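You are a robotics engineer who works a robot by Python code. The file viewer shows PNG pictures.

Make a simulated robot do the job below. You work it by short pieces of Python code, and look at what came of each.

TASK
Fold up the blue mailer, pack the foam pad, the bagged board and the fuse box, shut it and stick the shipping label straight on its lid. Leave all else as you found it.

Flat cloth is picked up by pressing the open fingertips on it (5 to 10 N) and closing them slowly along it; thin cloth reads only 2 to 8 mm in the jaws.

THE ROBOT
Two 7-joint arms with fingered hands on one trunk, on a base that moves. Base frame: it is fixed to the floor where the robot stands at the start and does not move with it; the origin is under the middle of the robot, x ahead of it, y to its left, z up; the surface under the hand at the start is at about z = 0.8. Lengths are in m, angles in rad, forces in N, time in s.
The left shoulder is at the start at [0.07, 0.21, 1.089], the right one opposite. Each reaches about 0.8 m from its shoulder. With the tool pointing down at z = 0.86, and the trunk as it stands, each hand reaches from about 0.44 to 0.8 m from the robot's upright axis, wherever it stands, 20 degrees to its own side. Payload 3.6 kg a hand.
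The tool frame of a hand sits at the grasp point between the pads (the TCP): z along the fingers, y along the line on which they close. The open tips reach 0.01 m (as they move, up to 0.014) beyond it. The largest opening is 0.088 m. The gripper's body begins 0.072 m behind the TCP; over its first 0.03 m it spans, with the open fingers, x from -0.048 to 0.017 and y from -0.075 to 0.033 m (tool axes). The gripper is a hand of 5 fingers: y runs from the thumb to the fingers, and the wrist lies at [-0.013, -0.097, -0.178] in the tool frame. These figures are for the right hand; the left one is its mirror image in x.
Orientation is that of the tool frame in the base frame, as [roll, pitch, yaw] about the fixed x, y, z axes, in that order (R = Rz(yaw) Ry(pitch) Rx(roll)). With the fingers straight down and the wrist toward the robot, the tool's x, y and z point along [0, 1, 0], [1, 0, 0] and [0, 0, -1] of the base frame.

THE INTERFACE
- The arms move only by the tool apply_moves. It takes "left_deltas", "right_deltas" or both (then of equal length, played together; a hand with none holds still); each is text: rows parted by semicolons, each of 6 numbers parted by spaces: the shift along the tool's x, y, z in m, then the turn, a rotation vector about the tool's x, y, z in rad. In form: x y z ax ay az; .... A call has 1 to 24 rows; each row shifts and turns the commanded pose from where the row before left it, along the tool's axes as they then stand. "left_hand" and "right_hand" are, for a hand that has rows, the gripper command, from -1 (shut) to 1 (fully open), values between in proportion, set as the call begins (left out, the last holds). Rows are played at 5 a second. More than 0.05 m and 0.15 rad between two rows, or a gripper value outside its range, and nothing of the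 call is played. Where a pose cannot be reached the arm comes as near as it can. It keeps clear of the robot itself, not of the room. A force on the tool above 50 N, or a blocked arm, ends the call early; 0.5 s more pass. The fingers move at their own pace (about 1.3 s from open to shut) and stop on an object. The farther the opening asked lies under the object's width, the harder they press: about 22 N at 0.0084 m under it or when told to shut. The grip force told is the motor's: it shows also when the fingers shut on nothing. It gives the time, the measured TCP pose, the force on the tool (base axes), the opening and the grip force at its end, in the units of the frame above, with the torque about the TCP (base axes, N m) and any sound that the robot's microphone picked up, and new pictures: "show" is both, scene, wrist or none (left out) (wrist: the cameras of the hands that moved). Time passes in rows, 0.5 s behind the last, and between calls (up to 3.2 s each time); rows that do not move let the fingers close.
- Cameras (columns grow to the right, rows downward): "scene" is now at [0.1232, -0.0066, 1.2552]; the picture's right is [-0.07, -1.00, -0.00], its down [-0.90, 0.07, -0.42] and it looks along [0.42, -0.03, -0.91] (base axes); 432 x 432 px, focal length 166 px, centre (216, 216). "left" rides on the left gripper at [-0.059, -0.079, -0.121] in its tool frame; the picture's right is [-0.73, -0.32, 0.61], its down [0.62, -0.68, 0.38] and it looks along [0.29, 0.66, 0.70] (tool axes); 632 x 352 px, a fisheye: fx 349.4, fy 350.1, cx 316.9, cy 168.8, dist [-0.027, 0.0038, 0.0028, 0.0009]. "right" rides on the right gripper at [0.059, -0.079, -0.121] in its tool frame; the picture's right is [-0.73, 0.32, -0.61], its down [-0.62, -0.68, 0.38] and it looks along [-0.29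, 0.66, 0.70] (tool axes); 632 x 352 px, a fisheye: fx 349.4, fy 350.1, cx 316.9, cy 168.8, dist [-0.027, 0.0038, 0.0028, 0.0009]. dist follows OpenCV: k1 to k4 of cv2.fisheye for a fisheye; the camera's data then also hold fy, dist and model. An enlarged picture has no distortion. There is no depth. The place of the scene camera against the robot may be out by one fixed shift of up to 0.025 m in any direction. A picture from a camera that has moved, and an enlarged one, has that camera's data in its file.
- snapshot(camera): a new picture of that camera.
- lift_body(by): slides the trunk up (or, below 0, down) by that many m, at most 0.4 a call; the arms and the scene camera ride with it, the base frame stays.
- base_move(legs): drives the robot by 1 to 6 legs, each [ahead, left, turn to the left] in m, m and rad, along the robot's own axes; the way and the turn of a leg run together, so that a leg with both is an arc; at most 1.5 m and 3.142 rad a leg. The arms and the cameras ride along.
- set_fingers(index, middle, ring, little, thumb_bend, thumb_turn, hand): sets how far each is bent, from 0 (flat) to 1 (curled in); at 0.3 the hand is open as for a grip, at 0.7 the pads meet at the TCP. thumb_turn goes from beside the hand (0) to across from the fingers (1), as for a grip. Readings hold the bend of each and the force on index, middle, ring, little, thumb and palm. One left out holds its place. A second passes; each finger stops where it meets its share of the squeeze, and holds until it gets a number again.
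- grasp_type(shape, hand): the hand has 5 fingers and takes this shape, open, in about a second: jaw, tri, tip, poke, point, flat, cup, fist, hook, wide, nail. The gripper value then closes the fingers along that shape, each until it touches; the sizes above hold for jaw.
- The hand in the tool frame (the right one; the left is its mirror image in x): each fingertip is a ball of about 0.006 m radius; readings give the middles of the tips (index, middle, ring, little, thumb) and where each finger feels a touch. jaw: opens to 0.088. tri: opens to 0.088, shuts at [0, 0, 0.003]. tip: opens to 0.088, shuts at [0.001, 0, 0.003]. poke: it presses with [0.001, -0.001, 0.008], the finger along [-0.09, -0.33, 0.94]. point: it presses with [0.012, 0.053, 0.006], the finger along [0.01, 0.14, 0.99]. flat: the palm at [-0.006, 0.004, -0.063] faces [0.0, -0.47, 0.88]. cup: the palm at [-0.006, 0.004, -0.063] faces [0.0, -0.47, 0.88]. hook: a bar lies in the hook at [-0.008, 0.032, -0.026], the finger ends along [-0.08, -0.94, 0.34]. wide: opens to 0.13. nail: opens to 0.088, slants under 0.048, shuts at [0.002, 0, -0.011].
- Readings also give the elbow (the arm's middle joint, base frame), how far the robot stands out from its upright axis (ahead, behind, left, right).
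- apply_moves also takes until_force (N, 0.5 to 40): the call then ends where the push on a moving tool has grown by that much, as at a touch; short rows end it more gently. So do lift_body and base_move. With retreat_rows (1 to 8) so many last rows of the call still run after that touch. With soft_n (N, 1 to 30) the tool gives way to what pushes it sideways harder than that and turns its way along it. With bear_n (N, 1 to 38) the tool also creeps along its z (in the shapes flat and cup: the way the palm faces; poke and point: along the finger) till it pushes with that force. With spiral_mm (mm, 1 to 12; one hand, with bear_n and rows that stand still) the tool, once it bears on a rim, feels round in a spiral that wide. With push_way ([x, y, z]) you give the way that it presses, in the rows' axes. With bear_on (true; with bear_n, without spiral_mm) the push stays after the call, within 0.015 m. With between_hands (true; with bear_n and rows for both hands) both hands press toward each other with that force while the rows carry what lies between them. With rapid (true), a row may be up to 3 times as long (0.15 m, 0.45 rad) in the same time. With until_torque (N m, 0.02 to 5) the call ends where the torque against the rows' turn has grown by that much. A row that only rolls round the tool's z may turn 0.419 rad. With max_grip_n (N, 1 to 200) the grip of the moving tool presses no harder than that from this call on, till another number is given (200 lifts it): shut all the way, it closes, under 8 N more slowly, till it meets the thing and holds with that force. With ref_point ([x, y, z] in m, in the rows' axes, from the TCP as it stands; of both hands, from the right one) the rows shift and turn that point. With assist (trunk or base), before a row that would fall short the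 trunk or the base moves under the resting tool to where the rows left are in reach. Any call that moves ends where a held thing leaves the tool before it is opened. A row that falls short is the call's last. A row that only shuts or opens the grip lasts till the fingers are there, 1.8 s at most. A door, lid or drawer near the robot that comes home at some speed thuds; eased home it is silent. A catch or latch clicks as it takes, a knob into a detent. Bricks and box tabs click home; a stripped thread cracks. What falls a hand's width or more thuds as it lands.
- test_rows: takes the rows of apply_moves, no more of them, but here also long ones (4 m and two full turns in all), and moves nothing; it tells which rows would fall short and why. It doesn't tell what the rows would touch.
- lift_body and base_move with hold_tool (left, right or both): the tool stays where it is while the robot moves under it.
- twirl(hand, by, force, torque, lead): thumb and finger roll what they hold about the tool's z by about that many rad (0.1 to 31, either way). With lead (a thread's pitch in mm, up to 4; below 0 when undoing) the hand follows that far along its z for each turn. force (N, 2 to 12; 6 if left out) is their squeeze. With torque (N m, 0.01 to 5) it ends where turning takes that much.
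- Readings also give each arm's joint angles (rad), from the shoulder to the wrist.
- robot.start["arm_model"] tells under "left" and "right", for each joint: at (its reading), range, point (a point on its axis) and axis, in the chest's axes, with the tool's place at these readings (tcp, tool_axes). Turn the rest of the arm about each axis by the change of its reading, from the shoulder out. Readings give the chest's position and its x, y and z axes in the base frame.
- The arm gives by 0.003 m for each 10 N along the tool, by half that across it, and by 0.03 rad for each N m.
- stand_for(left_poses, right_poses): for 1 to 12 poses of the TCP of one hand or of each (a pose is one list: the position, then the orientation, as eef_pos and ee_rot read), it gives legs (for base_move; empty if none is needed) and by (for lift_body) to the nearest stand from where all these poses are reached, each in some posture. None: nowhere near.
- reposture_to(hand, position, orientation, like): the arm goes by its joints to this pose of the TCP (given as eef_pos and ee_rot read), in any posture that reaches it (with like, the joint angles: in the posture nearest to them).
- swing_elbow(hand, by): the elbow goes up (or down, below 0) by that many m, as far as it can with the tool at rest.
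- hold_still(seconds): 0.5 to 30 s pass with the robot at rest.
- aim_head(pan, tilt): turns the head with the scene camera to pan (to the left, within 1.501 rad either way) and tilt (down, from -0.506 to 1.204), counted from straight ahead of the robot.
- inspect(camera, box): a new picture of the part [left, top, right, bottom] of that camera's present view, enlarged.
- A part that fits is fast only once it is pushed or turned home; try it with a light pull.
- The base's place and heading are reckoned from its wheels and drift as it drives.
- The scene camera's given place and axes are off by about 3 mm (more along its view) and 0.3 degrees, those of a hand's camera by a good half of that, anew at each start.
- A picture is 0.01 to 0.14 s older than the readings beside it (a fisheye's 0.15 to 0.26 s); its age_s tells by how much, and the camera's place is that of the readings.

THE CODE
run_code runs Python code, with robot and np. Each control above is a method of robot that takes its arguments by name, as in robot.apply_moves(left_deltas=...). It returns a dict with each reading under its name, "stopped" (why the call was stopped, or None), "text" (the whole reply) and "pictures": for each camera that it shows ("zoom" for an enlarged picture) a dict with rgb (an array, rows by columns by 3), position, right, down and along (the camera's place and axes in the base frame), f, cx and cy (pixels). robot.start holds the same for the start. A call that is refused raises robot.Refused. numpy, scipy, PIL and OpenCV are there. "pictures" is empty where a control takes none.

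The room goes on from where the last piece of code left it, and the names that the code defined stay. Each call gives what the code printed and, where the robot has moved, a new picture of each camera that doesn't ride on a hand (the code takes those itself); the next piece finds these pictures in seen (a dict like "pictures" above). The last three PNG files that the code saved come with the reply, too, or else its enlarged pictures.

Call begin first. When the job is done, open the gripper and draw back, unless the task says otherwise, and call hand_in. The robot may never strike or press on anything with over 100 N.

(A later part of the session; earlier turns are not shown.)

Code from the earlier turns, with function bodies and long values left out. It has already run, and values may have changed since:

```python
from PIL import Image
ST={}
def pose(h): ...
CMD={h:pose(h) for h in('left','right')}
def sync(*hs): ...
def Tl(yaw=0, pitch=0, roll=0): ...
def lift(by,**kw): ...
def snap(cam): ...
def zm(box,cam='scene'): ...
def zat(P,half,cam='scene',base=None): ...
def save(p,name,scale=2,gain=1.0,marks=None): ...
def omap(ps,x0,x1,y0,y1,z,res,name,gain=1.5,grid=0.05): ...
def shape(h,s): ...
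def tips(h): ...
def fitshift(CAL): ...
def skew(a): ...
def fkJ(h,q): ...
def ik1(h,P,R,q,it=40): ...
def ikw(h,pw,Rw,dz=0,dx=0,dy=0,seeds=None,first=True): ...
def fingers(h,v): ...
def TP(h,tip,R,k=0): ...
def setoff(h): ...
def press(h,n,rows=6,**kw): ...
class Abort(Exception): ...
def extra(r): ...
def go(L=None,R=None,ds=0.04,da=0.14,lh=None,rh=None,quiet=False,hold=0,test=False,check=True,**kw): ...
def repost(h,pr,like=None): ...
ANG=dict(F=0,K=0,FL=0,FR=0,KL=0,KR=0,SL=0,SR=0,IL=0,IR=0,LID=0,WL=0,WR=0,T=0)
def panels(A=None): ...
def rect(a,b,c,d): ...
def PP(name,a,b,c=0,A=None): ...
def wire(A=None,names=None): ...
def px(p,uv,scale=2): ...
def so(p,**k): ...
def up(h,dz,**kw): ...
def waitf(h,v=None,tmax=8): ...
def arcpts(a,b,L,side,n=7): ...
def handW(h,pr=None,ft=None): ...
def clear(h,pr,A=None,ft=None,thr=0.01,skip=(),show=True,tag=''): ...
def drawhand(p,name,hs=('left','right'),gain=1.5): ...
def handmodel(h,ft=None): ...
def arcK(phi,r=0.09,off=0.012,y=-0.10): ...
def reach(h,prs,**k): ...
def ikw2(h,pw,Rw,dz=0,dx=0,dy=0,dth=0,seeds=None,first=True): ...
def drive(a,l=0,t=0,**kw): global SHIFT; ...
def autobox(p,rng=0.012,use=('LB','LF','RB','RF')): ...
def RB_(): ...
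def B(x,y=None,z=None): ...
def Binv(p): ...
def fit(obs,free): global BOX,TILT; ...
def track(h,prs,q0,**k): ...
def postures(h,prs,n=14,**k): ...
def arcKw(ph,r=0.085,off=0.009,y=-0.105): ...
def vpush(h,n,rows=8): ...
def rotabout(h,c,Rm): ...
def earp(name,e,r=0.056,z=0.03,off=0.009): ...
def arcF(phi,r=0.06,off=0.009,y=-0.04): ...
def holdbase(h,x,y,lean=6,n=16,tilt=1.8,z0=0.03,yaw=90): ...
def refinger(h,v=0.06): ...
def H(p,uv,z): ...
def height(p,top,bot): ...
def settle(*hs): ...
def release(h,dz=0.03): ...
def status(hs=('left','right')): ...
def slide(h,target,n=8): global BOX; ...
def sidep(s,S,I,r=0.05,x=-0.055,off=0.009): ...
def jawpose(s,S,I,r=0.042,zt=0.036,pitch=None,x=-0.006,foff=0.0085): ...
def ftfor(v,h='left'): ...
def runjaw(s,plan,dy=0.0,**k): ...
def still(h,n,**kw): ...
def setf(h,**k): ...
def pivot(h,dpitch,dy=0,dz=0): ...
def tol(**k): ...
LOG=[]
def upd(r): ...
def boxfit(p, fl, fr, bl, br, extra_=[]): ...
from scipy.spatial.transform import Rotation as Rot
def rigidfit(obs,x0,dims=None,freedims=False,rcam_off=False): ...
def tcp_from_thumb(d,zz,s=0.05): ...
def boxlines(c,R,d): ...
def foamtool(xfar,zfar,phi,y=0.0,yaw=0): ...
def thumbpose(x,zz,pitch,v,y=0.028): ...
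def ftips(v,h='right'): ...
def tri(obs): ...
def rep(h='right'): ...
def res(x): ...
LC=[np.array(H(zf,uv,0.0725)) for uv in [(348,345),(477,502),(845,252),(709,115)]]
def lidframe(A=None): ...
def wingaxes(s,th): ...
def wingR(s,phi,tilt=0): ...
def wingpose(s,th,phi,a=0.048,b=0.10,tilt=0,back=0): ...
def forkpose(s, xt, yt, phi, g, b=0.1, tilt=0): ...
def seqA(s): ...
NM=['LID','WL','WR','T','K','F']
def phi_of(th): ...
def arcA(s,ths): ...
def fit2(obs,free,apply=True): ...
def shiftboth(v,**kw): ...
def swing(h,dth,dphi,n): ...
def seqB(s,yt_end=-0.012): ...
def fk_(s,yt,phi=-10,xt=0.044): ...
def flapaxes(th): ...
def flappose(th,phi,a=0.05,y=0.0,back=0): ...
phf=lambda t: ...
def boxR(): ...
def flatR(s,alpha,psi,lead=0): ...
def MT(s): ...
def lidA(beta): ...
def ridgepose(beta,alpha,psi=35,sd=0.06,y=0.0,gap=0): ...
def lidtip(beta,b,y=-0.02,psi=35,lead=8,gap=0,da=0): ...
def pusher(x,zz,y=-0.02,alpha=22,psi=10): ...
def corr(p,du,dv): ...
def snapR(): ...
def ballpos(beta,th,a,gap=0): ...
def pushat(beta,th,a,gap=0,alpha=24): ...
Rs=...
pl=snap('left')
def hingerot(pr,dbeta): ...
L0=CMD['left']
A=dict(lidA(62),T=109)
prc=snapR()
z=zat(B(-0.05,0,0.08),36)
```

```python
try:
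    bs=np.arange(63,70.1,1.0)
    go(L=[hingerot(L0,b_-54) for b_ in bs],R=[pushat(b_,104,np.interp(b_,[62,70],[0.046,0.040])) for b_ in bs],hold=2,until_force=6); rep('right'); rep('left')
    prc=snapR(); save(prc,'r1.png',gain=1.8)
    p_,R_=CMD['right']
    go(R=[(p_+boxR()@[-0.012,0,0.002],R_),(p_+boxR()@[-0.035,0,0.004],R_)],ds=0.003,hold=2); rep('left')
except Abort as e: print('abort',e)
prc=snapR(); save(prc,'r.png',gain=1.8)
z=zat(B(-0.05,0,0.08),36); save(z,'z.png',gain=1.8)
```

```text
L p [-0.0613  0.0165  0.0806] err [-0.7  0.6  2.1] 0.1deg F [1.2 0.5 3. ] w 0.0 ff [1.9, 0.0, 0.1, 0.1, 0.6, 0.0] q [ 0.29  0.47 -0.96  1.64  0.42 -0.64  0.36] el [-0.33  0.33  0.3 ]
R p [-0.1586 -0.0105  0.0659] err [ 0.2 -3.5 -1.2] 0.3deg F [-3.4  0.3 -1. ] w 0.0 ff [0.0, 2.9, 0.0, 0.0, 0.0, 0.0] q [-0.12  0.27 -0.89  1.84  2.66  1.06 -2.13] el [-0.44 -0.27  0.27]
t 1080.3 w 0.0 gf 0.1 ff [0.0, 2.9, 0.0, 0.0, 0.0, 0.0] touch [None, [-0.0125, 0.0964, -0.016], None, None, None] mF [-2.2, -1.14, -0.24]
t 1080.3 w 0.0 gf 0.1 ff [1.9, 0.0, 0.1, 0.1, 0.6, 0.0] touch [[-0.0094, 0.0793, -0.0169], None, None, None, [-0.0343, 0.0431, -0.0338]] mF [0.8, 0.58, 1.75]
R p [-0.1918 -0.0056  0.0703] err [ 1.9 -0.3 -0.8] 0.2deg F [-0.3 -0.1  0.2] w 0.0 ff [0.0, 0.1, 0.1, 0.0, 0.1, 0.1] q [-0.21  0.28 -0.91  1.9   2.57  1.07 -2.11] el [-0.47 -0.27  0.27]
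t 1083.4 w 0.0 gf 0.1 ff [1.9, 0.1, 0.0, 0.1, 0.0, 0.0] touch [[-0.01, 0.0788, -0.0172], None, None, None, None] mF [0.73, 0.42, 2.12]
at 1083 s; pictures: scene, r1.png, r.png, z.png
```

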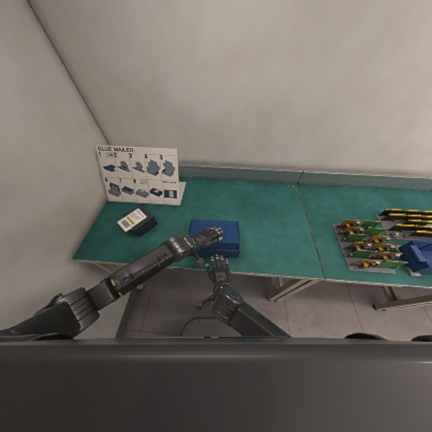

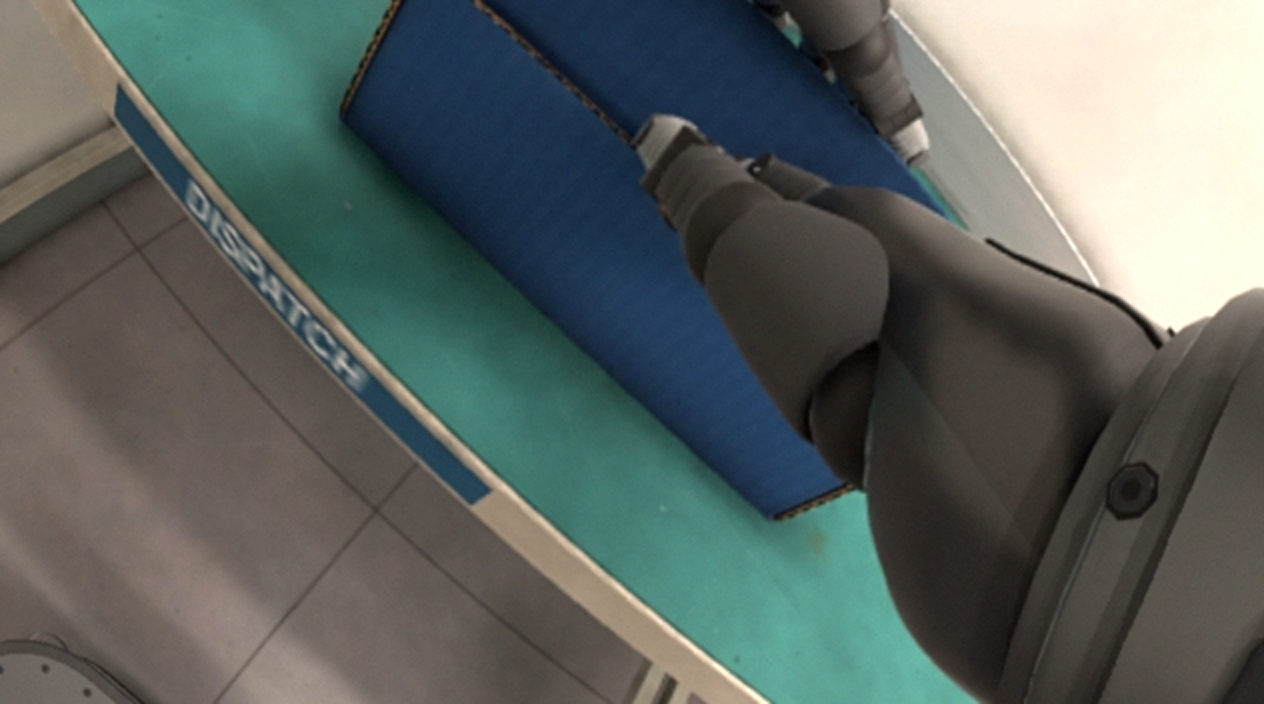

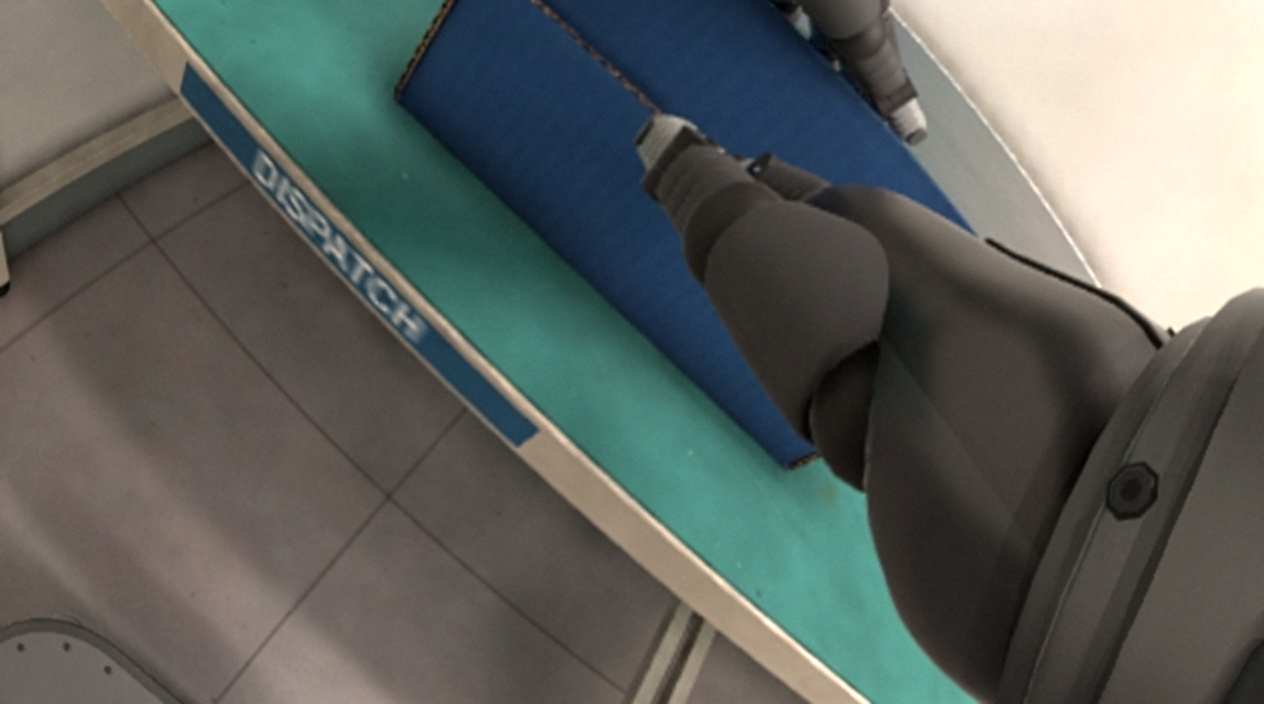

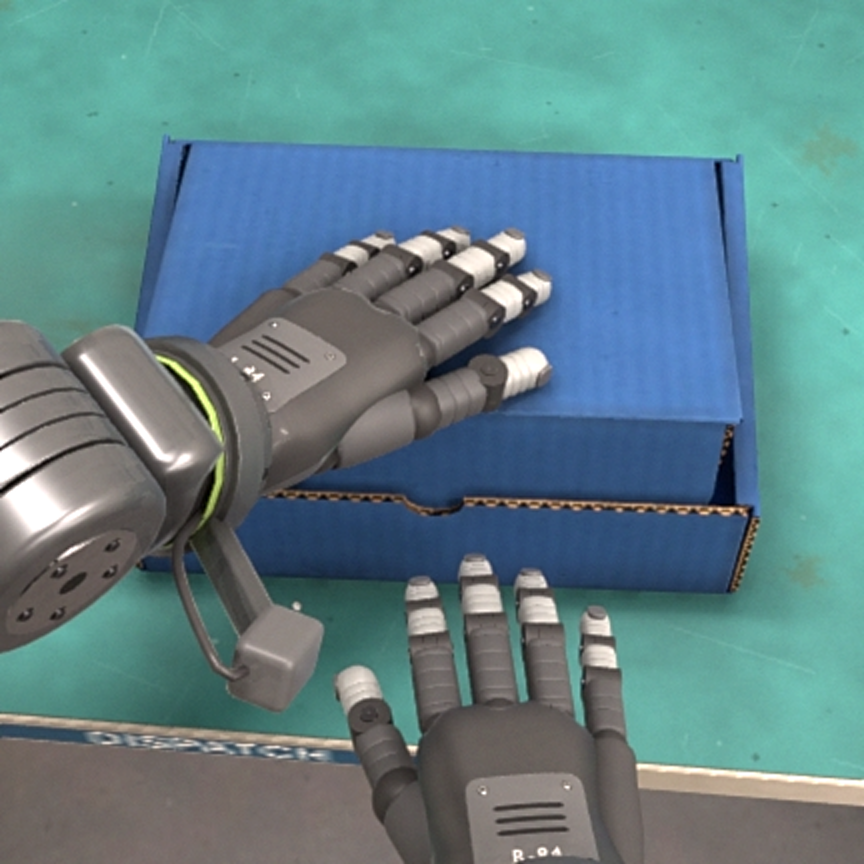

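```python
ANG['LID']=69-0.5; ANG['T']=100
watchR=pusher(-0.03,0.10,y=-0.20,alpha=12,psi=25)
go(R=[pusher(-0.13,0.11,y=-0.15,alpha=20,psi=12),watchR],ds=0.02,da=0.1)
try:
    go(L=[lidtip(74,0.08,y=-0.025,lead=9,gap=-0.002),lidtip(81,0.09,y=-0.02,lead=14,gap=-0.002),lidtip(87,0.10,y=-0.015,lead=18,gap=-0.002)],ds=0.003,da=0.025,until_force=6,hold=2)
except Abort as e: print('abort',e)
rep('left'); print(Binv(tips('left')).round(4))
A=lidA(87)
prc=snapR(); save(prc,'r.png',gain=1.6,marks=wire(A,names=['LID','F']))
z=zat(B(-0.02,0,0.07),36); save(z,'z.png',gain=1.6)
```

```text
R p [-0.1104 -0.2175  0.0627] err [ 1.8 -2.3  2.9] 0.4deg F [ 1.   0.7 -0.3] w 0.0 ff [0.0, 0.0, 0.0, 0.1, 0.1, 0.0] q [-0.09  0.93 -0.81  1.77  2.58  0.27 -1.71] el [-0.42 -0.44  0.37]
L p [-0.0925  0.0337  0.0625] err [-1.5  1.6  2.6] 0.4deg F [0.9 0.2 2.1] w 0.0804 ff [0.1, 2.6, 0.0, 0.0, 0.1, 0.0] q [ 0.17  0.49 -0.94  1.71  0.19 -0.65  0.38] el [-0.36  0.34  0.3 ]
t 1091.2 w 0.0804 gf 0.0 ff [0.1, 2.6, 0.0, 0.0, 0.1, 0.0] touch [None, [0.0087, 0.0891, -0.0122], None, None, None] mF [1.1, -0.27, 2.33]
[[-0.0435 -0.024   0.0932]
 [-0.0242 -0.0149  0.0909]
 [-0.0187  0.0059  0.093 ]
 [-0.0237  0.0324  0.0999]
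 [-0.0843 -0.0227  0.1099]]
at 1091 s; pictures: scene, r.png, z.png
```

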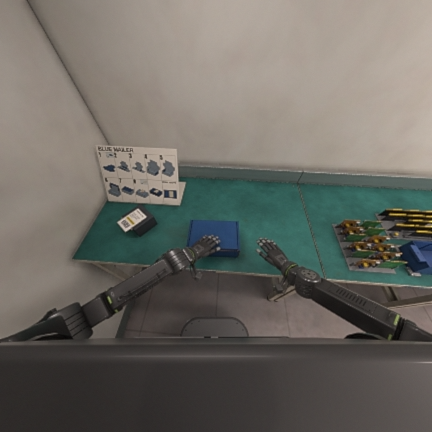

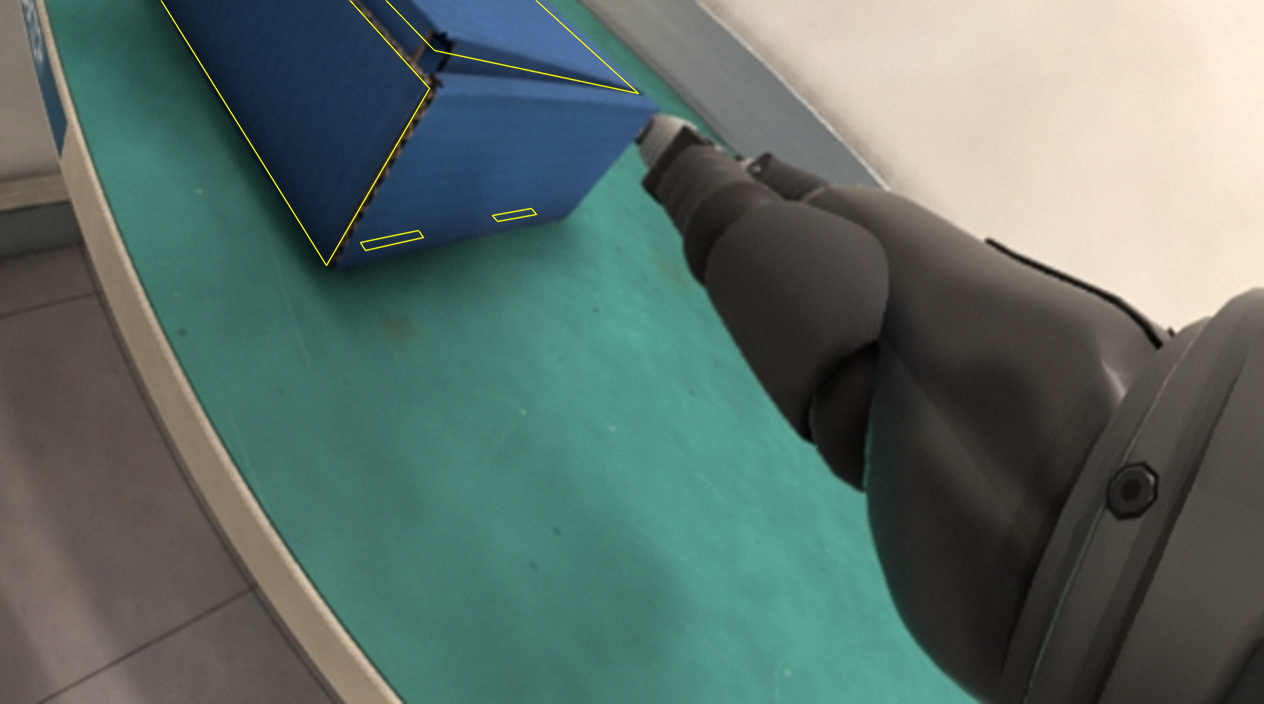

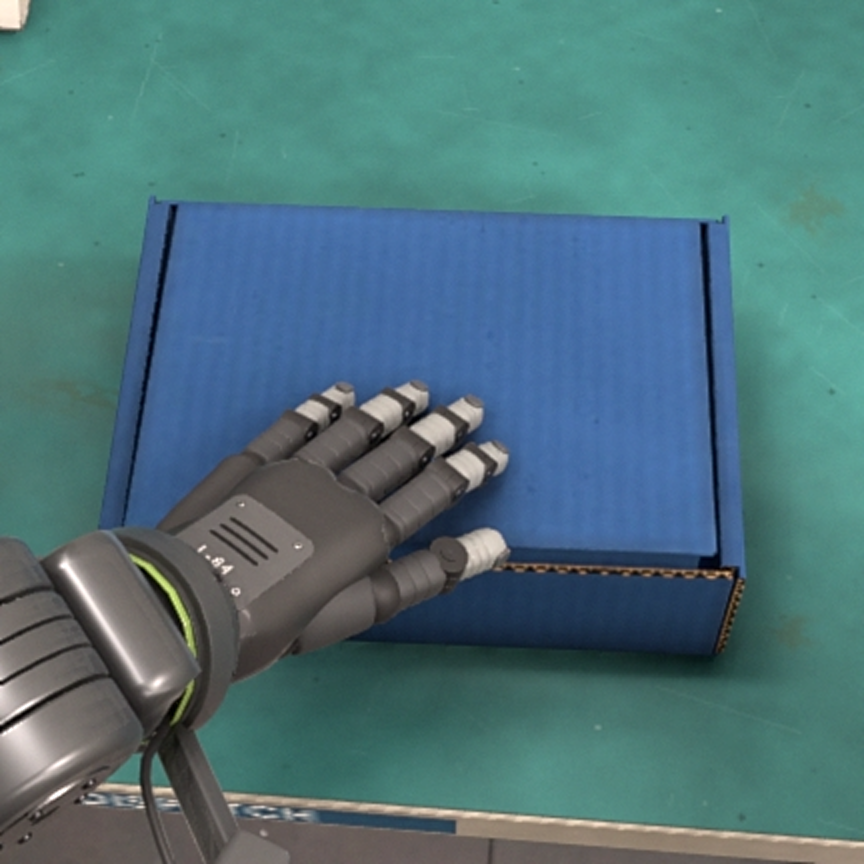

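```python
p_,R_=CMD['left']
try: go(L=[(p_+[-0.004,0,-0.022],R_)],ds=0.0015,until_force=6,hold=2)
except Abort as e: print('abort',e)
rep('left'); print(Binv(tips('left')).round(4))
A=lidA(90)
prc=snapR(); save(prc,'r.png',gain=1.6,marks=wire(A,names=['LID','F']))
z=zat(B(-0.02,0,0.07),36); save(z,'z.png',gain=1.6)
```

```text
>> stopped in row 13 (left hand): the force on the tool changed by as much as was asked; the commanded pose now lies on the row's line, as far along as the tool got
L p [-0.094   0.0323  0.0485] err [ 1.   0.2 10.6] 1.3deg F [0.3 1.8 5.7] w 0.0 ff [0.0, 4.9, 0.5, 0.0, 0.0, 0.1] q [ 0.14  0.48 -0.94  1.66  0.15 -0.59  0.38] el [-0.37  0.33  0.29]
t 1094.3 w 0.0 gf 0.0 ff [0.0, 4.9, 0.5, 0.0, 0.0, 0.1] touch [None, [0.0089, 0.0884, -0.0135], [0.0269, 0.0807, -0.0148], None, None] mF [1.1, -0.27, 2.33]
[[-0.0443 -0.0249  0.0818]
 [-0.026  -0.0139  0.0796]
 [-0.0216  0.0046  0.0803]
 [-0.0258  0.0315  0.0872]
 [-0.0864 -0.0236  0.0966]]
at 1094 s; pictures: scene, r.png, z.png
```

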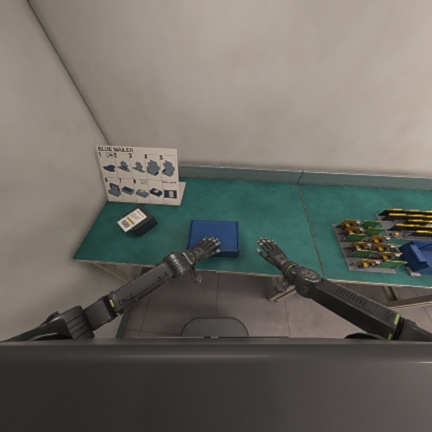

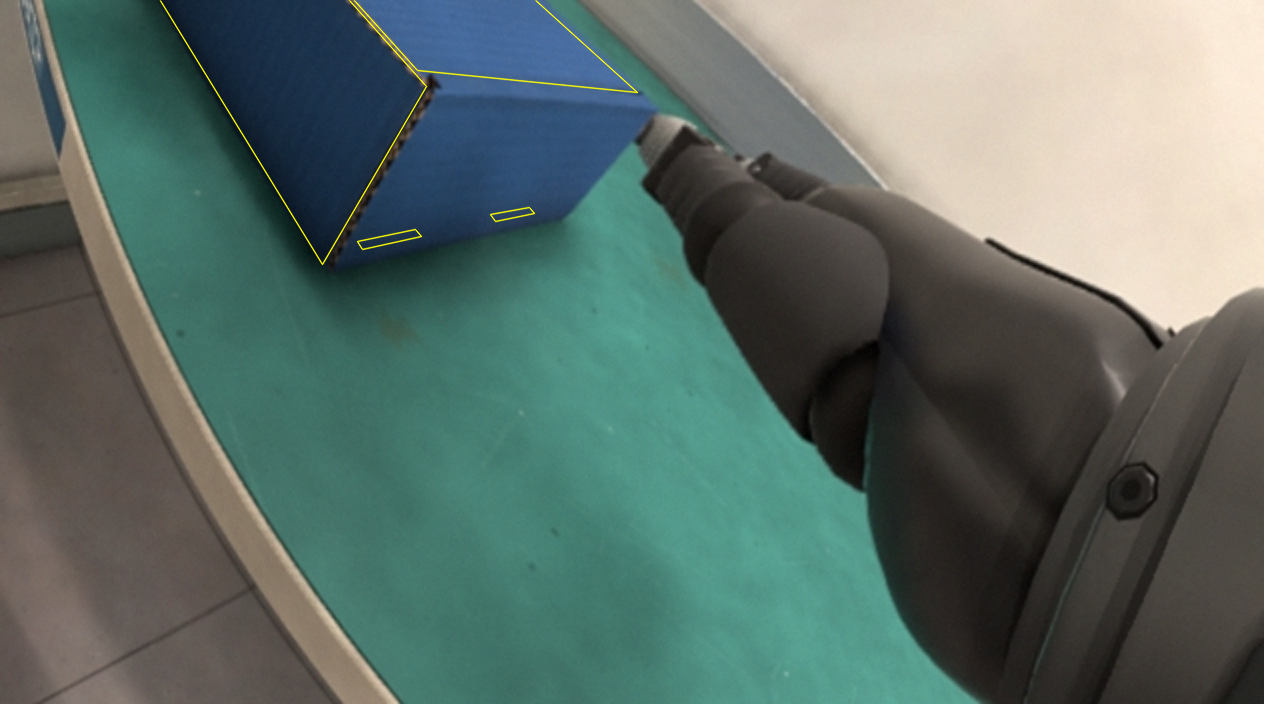

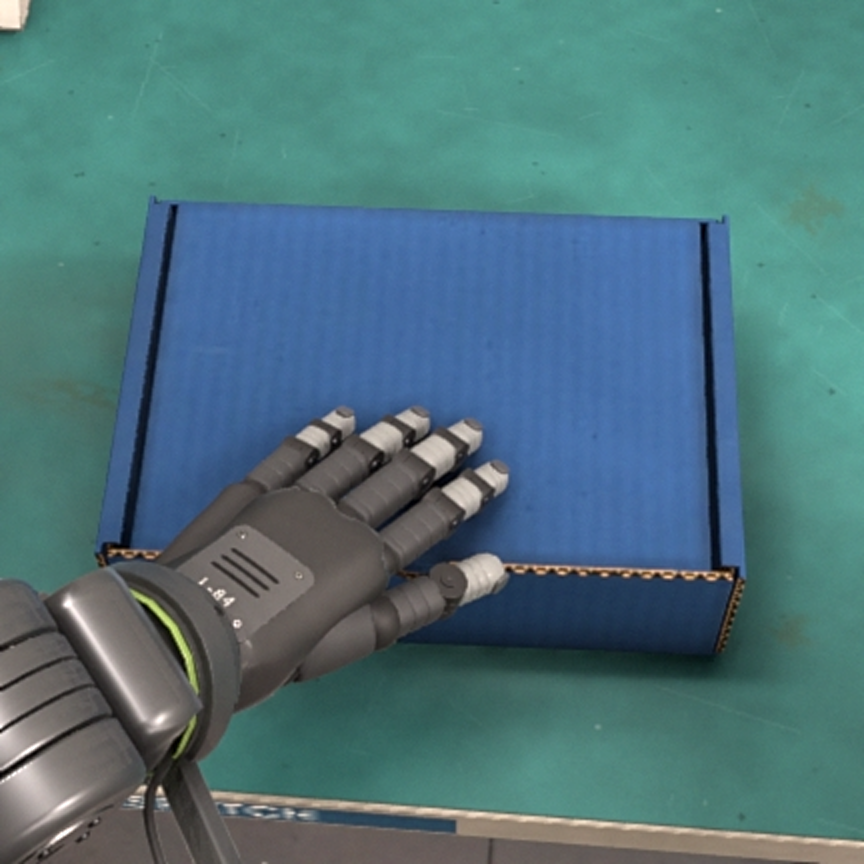

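```python
print([l for l in LOG[-1].split('\n') if 'hear' in l])
p_,_=pose('left'); R_=CMD['left'][1]
go(L=[(p_+[0,0,0.01],R_)],ds=0.002,quiet=True)
go(L=[(p_+[0,0,0.06],R_)],ds=0.01,hold=1)
go(L=[(np.array([-0.09,0.22,0.17]),flatR(1,15,35,5))],ds=0.025,hold=1)
ims=[]
for t in (0,5,15):
    if t: upd(robot.hold_still(seconds=t))
    a=zm([170,0,340,90],'right'); ims.append(a['rgb'])
print(ims[0].shape)
Image.fromarray(np.clip(np.vstack([i[150:480] for i in ims])*1.7,0,255).astype(np.uint8)).save('ab.png')
z=zat(B(0,0,0.07),32); save(z,'z.png',gain=1.6)
```

```text
[]
L p [-0.0938  0.0309  0.1083] err [ 0.3 -1.4 -0.2] 1.3deg F [1.  0.5 0.2] w 0.0 ff [0.0, 0.0, 0.1, 0.0, 0.0, 0.0] q [ 0.18  0.53 -0.92  1.87  0.22 -0.8   0.39] el [-0.36  0.35  0.3 ]
L p [-0.0862  0.217   0.1704] err [ 3.8 -3.   0.4] 1.6deg F [ 1.  -0.7  1. ] w 0.0 ff [0.0, 0.0, 0.0, 0.0, 0.0, 0.0] q [ 0.26  1.19 -0.9   1.99  1.   -0.39  0.13] el [-0.38  0.49  0.45]
(632, 632, 3)
at 1120 s; pictures: scene, ab.png, z.png
```

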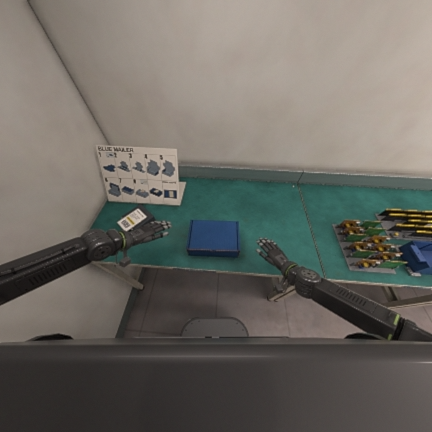

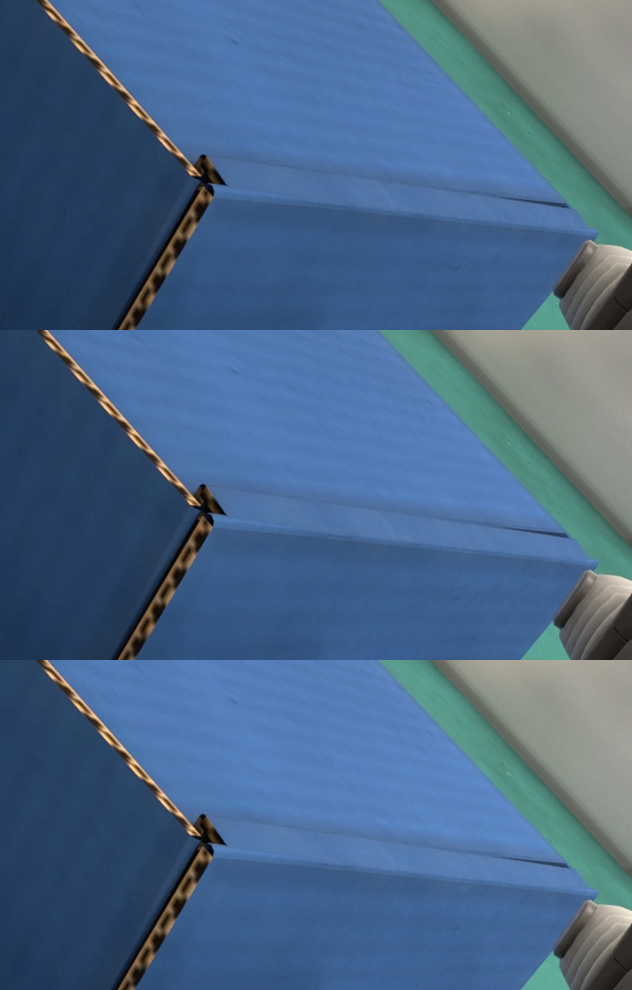

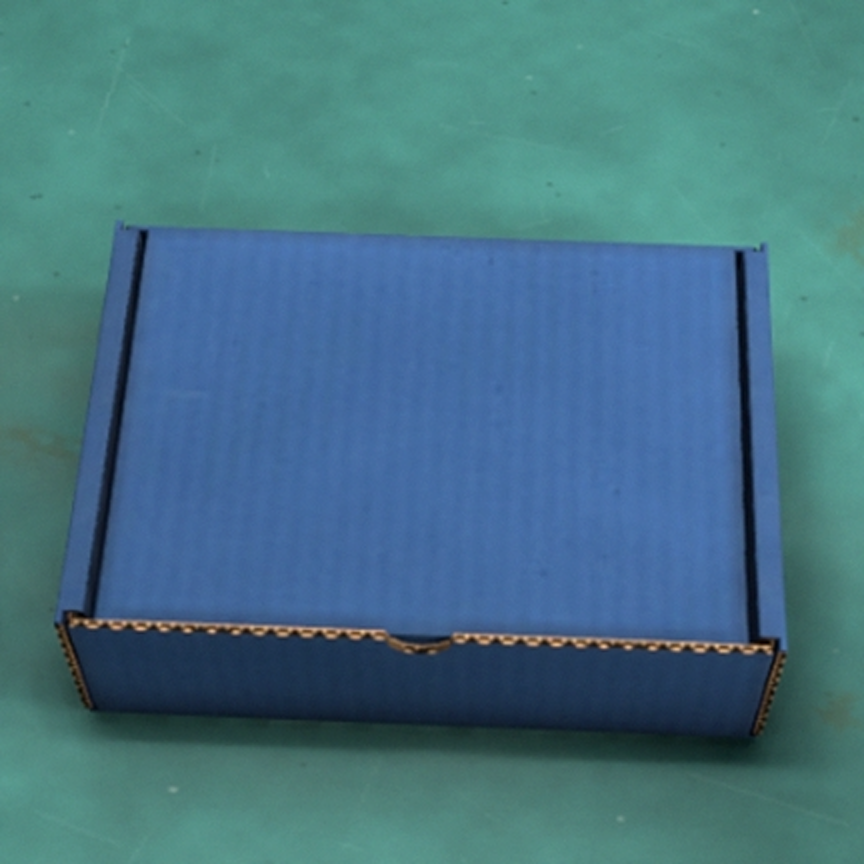

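```python
ANG['LID']=91.0-ANG['K']+90; ANG['T']=88
zf=zat(np.array([0.08,0.41,0.06]),22); save(zf,'zf.png',gain=1.1)
eL=(LC[0]+LC[1]-LC[2]-LC[3]); eL/=np.linalg.norm(eL); E0=(LC[0]+LC[1])/2; print(eL,E0,np.degrees(np.arctan2(-eL[1],-eL[0])))
def lpose(out,dz,yaw=-32,pitch=58,lat=0): 
    R=Tl(yaw,pitch); return E0+out*eL+lat*np.array([eL[1],-eL[0],0])+[0,0,dz]-0.003*R[:,2],R
for dx in (0,0.05):
  for dy in (0,0.1,0.2):
    for dz in (0,-0.1,-0.2):
        o=ikw2('left',*lpose(-0.012,0),dx=dx,dy=dy,dz=dz,seeds=[np.array([0.1,0.6,-0.6,1.5,1.0,0.3,-0.3]),np.array([0.1,0.6,-0.6,1.5,-1.0,-0.3,1.3])])
        print(dx,dy,dz,reach('left',[lpose(0.05,0.01),lpose(-0.012,0)],dx=dx,dy=dy,dz=dz),(o[0][0].round(2),o[0][1][3].round(2),o[0][1][5].round(2)) if o else None)
go(L=[(np.array([-0.06,0.40,0.17]),Tl(-25,40)),lpose(0.05,0.05),lpose(0.05,0.005),lpose(-0.012,0)],test=True)
```

```text
[-0.7393  0.6733  0.    ] [0.0494 0.4441 0.0725] -42.32476918823817
0 0 0 .. None
0 0 -0.1 .. None
0 0 -0.2 ## (array([ 0.55,  1.15, -1.08,  1.03,  0.52,  0.98,  0.75]), array([-0.34,  0.48,  0.25]), array([-0.11,  0.56,  0.09]))
0 0.1 0 .. None
0 0.1 -0.1 ## (array([ 0.48,  0.89, -1.14,  0.96,  0.62,  0.95,  0.47]), array([-0.32,  0.53,  0.29]), array([-0.11,  0.56,  0.09]))
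0 0.1 -0.2 ## (array([ 0.44,  1.15, -1.  ,  1.41,  0.7 ,  0.71,  0.44]), array([-0.35,  0.58,  0.25]), array([-0.11,  0.56,  0.09]))
0 0.2 0 ## (array([ 0.53,  0.4 , -1.24,  0.34,  0.61,  1.17,  0.42]), array([-0.27,  0.51,  0.32]), array([-0.11,  0.56,  0.09]))
0 0.2 -0.1 ## (array([ 0.41,  0.83, -1.08,  1.23,  0.75,  0.73,  0.19]), array([-0.33,  0.62,  0.27]), array([-0.11,  0.56,  0.09]))
0 0.2 -0.2 ## (array([ 0.33,  1.02, -0.86,  1.63,  0.85,  0.47,  0.11]), array([-0.35,  0.66,  0.21]), array([-0.11,  0.56,  0.09]))
0.05 0 0 .. None
0.05 0 -0.1 ## (array([ 0.43,  0.94, -1.13,  0.69,  0.55,  1.24,  0.66]), array([-0.28,  0.44,  0.29]), array([-0.11,  0.56,  0.09]))
0.05 0 -0.2 ## (array([ 0.32,  1.28, -0.97,  1.23,  0.64,  0.99,  0.62]), array([-0.33,  0.5 ,  0.27]), array([-0.11,  0.56,  0.09]))
0.05 0.1 0 .. None
0.05 0.1 -0.1 ## (array([ 0.3 ,  1.  , -1.05,  1.17,  0.68,  0.94,  0.36]), array([-0.31,  0.56,  0.3 ]), array([-0.11,  0.56,  0.09]))
0.05 0.1 -0.2 ## (array([ 0.2 ,  1.26, -0.86,  1.58,  0.8 ,  0.74,  0.31]), array([-0.34,  0.6 ,  0.26]), array([-0.11,  0.56,  0.09]))
0.05 0.2 0 ## (array([ 0.35,  0.61, -1.16,  0.79,  0.67,  1.05,  0.24]), array([-0.28,  0.57,  0.33]), array([-0.11,  0.56,  0.09]))
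0.05 0.2 -0.1 ## (array([ 0.25,  0.92, -1.  ,  1.41,  0.8 ,  0.74,  0.07]), array([-0.31,  0.64,  0.28]), array([-0.11,  0.56,  0.09]))
0.05 0.2 -0.2 ## (array([ 0.09,  1.09, -0.7 ,  1.79,  0.92,  0.48, -0.01]), array([-0.34,  0.68,  0.22]), array([-0.11,  0.56,  0.09]))
TEST left hand would fall short: row 8, 9, 10, 12 (row 8: joint 6 at its end (1 is at the shoulder); short by 0.026 m and 0.07 rad; the last pose is in reach with the trunk moved by -0.2 m; with assist the robot looks for a place from which the rows are in reach)
at 1120 s; pictures: scene, zf.png
```

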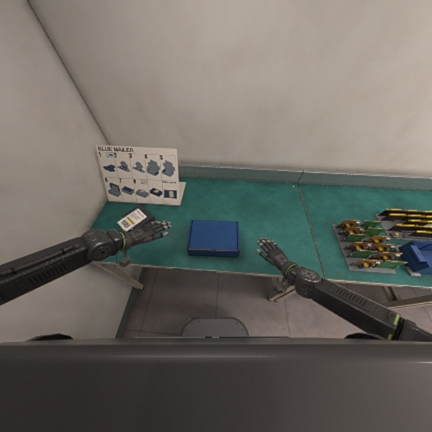

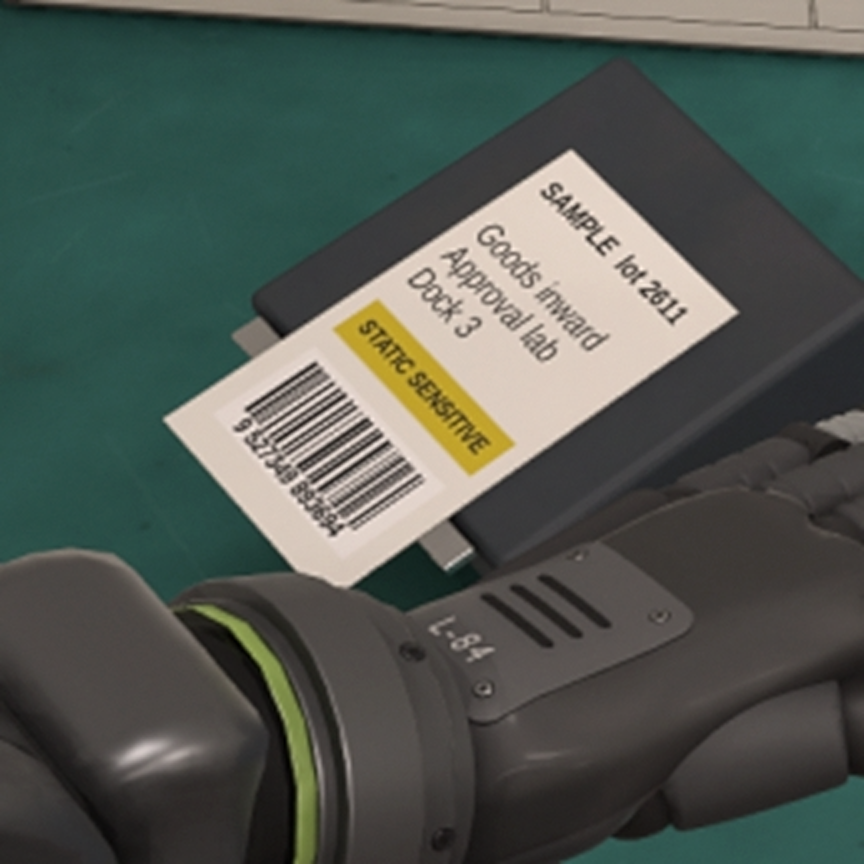

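```python
go(L=[(np.array([-0.02,0.30,0.37]),Tl(-20,45))],R=[(np.array([-0.06,-0.27,0.2]),Tl(15,30)),(np.array([0.0,-0.30,0.35]),Tl(15,45))],ds=0.025,da=0.1)
shape('left','jaw')
lift(-0.2); sync('left','right'); status()
go(L=[CMD['left']],lh=-0.15,hold=4,max_grip_n=200)
PL_=[(np.array([-0.03,0.42,0.17]),Tl(-28,50)),lpose(0.05,0.05),lpose(0.045,0.003),lpose(-0.012,0)]
go(L=PL_,test=True)
for pr in PL_: clear('left',pr,thr=0.03); n,P,r=handW('left',pr); print((P[:,1]+r).max().round(3))
```

```text
L p [-0.0154  0.2929  0.3719] err [ 4.6 -7.1  1.9] 1.6deg F [-0.2  0.2  0.4] w 0.0 ff [0.0, 0.1, 0.0, 0.0, 0.0, 0.0] q [-0.48  1.12  0.2   2.23  0.37 -0.23  0.7 ] el [-0.46  0.49  0.45]
R p [ 0.0014 -0.3     0.3526] err [1.4 0.  2.6] 0.5deg F [-0.3  0.1  0.4] w 0.0 ff [0.1, 0.0, 0.0, 0.0, 0.0, 0.1] q [-0.31  1.37 -0.17  2.17  2.38  0.4  -1.19] el [-0.42 -0.51  0.5 ]
L p [-0.0158  0.2935  0.1719] err [0. 0. 0.] 0.0deg F [ 0.5 -0.6  0.3] w 0.0829 ff [0.0, 0.0, 0.1, 0.0, 0.0, 0.0] q [-0.48  1.13  0.2   2.23  0.34 -0.22  0.74] el [-0.46  0.49  0.25]
R p [ 0.0032 -0.2989  0.1536] err [0. 0. 0.] 0.0deg F [0.  0.1 0.4] w 0.0 ff [0.0, 0.0, 0.0, 0.0, 0.0, 0.0] q [-0.3   1.37 -0.18  2.17  2.38  0.4  -1.18] el [-0.43 -0.51  0.3 ]
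L p [-0.016   0.2941  0.173 ] err [-0.2  0.6  1.1] 0.0deg F [-0.7 -1.6  0. ] w 0.0366 ff [0.0, 0.0, 0.0, 0.0, 0.0, 0.0] q [-0.48  1.13  0.2   2.22  0.34 -0.22  0.74] el [-0.46  0.49  0.25]
TEST every row is in reach
 l 
0.573
 l 
0.645
 l 
0.642
 l 
0.604
at 1130 s; pictures: scene
```

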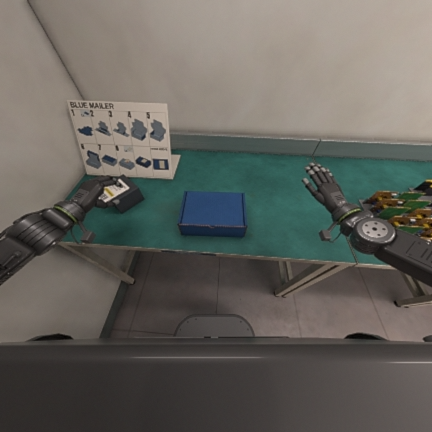

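```python
go(L=[(np.array([-0.03,0.22,0.20]),Tl(-10,45))],ds=0.025,da=0.1,hold=1)
z=zat(np.array([0.0,0.55,0.0]),55); save(z,'z.png',gain=1.3)
omap([z],-0.25,0.3,0.28,0.78,-0.001,0.0007,'o.png',gain=1.4)
zf=zat(np.array([0.08,0.41,0.06]),26); save(zf,'zf.png',gain=1.1)
```

```text
L p [-0.0303  0.2217  0.1985] err [-0.3  1.7 -1.5] 0.1deg F [-0.5 -0.4 -0.6] w 0.0367 ff [0.0, 0.1, 0.0, 0.1, 0.0, 0.0] q [-0.2   0.77 -0.04  2.5   0.05 -0.77  0.7 ] el [-0.44  0.42  0.15]
at 1132 s; pictures: scene, z.png, o.png, zf.png
```

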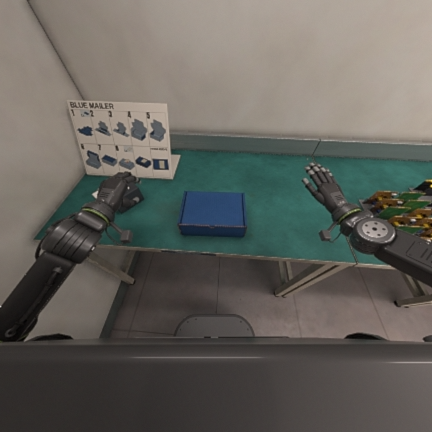

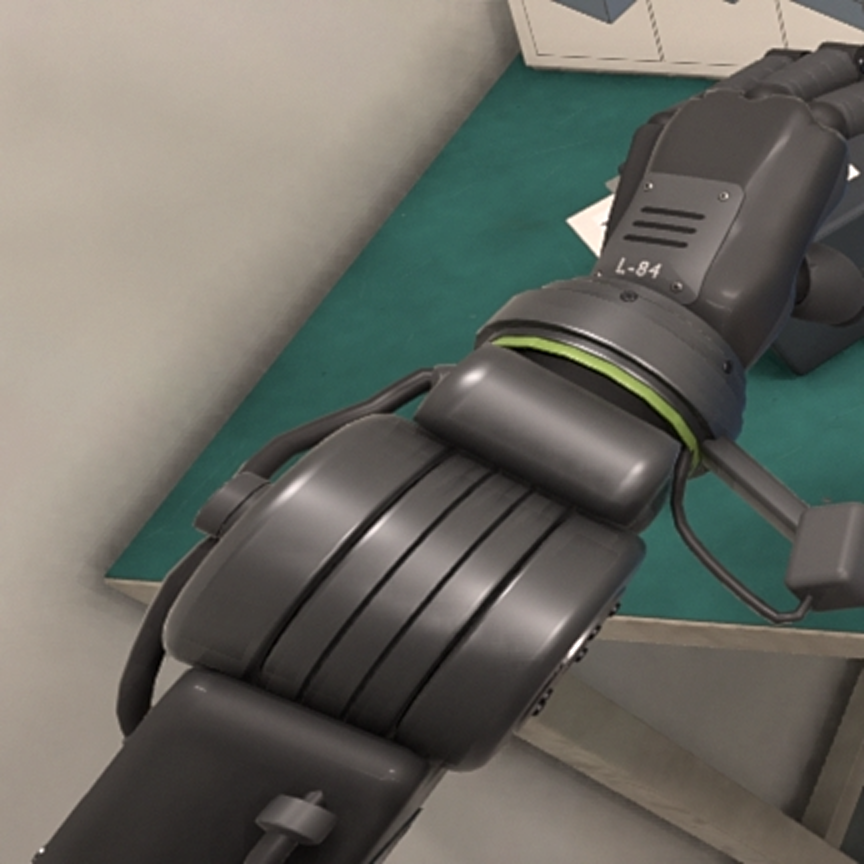

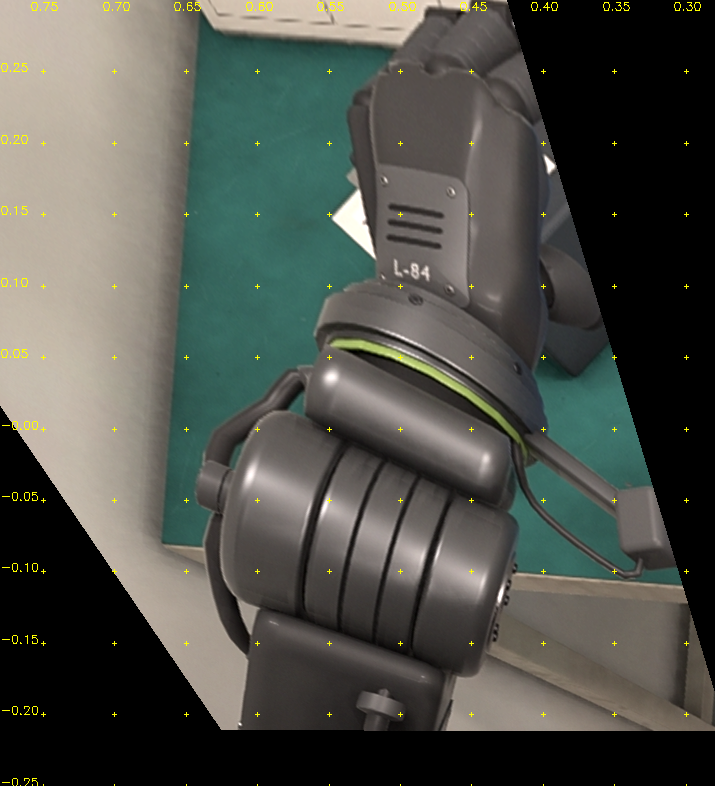

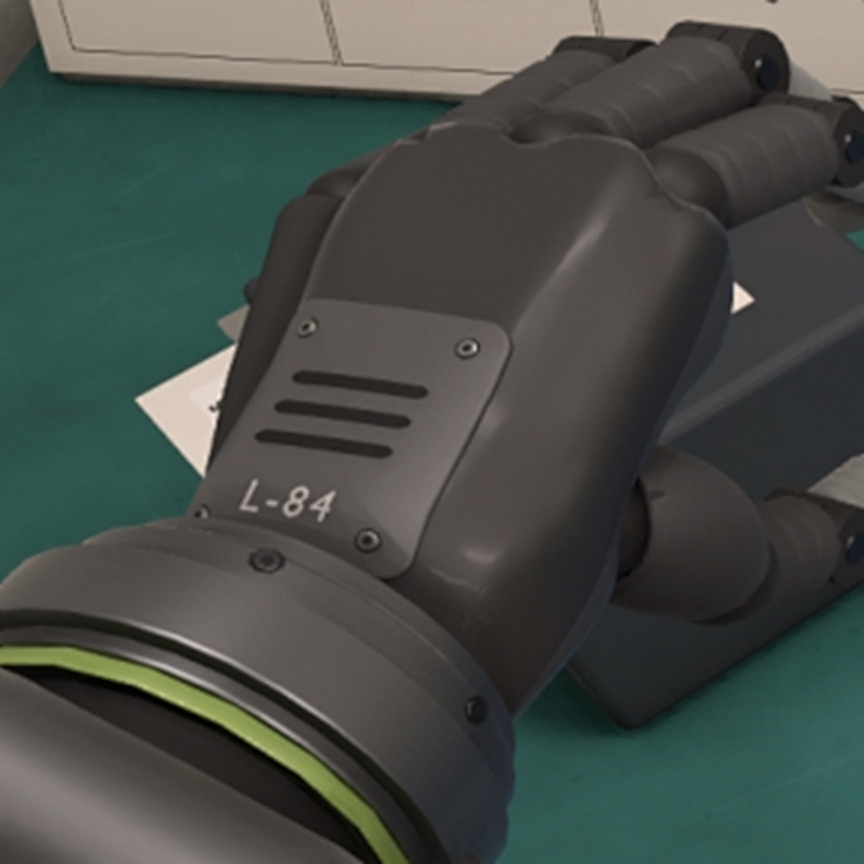

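```python
YW=-25; PT=58
hd=np.array([np.cos(np.radians(YW)),np.sin(np.radians(YW)),0])
def lpose2(depth,back=0,dz=0,pitch=PT,lat=0):
    R=Tl(YW,pitch); return E0-depth*eL-back*hd+lat*np.array([eL[1],-eL[0],0])+[0,0,dz]-0.003*R[:,2],R
PL_=[(np.array([-0.04,0.40,0.17]),Tl(-22,50)),lpose2(0.012,0.06,0.04),lpose2(0.012,0.05,0.002)]
for pr in PL_: n,P,r=handW('left',pr); print((P[:,1]+r).max().round(3)); clear('left',pr,thr=0.03)
go(L=PL_,ds=0.02,da=0.08,hold=2,until_force=6)
pl=snap('left'); save(pl,'l.png',gain=1.3,marks=[np.array(LC+LC[:1])]+list(tips('left')))
zf=zat(np.array([0.06,0.42,0.06]),30); save(zf,'zf.png',gain=1.1)
zl=zm([280,110,480,310],'left'); save(zl,'zl.png',gain=1.5)
print(tips('left').round(4))
```

```text
0.534
 l 
0.608
 l 
0.604
 l 
L p [0.0119 0.4615 0.0766] err [1.2 3.2 0.5] 0.2deg F [-0.5 -0.3  0. ] w 0.0367 ff [0.0, 0.1, 0.0, 0.1, 0.0, 0.1] q [-0.12  1.1  -0.23  1.26  0.26  0.81  0.81] el [-0.42  0.48  0.23]
[[0.024  0.4502 0.0946]
 [0.0292 0.4626 0.0952]
 [0.0337 0.4767 0.0973]
 [0.0324 0.4925 0.1035]
 [0.0024 0.4662 0.0535]]
at 1146 s; pictures: scene, l.png, zf.png, zl.png
```

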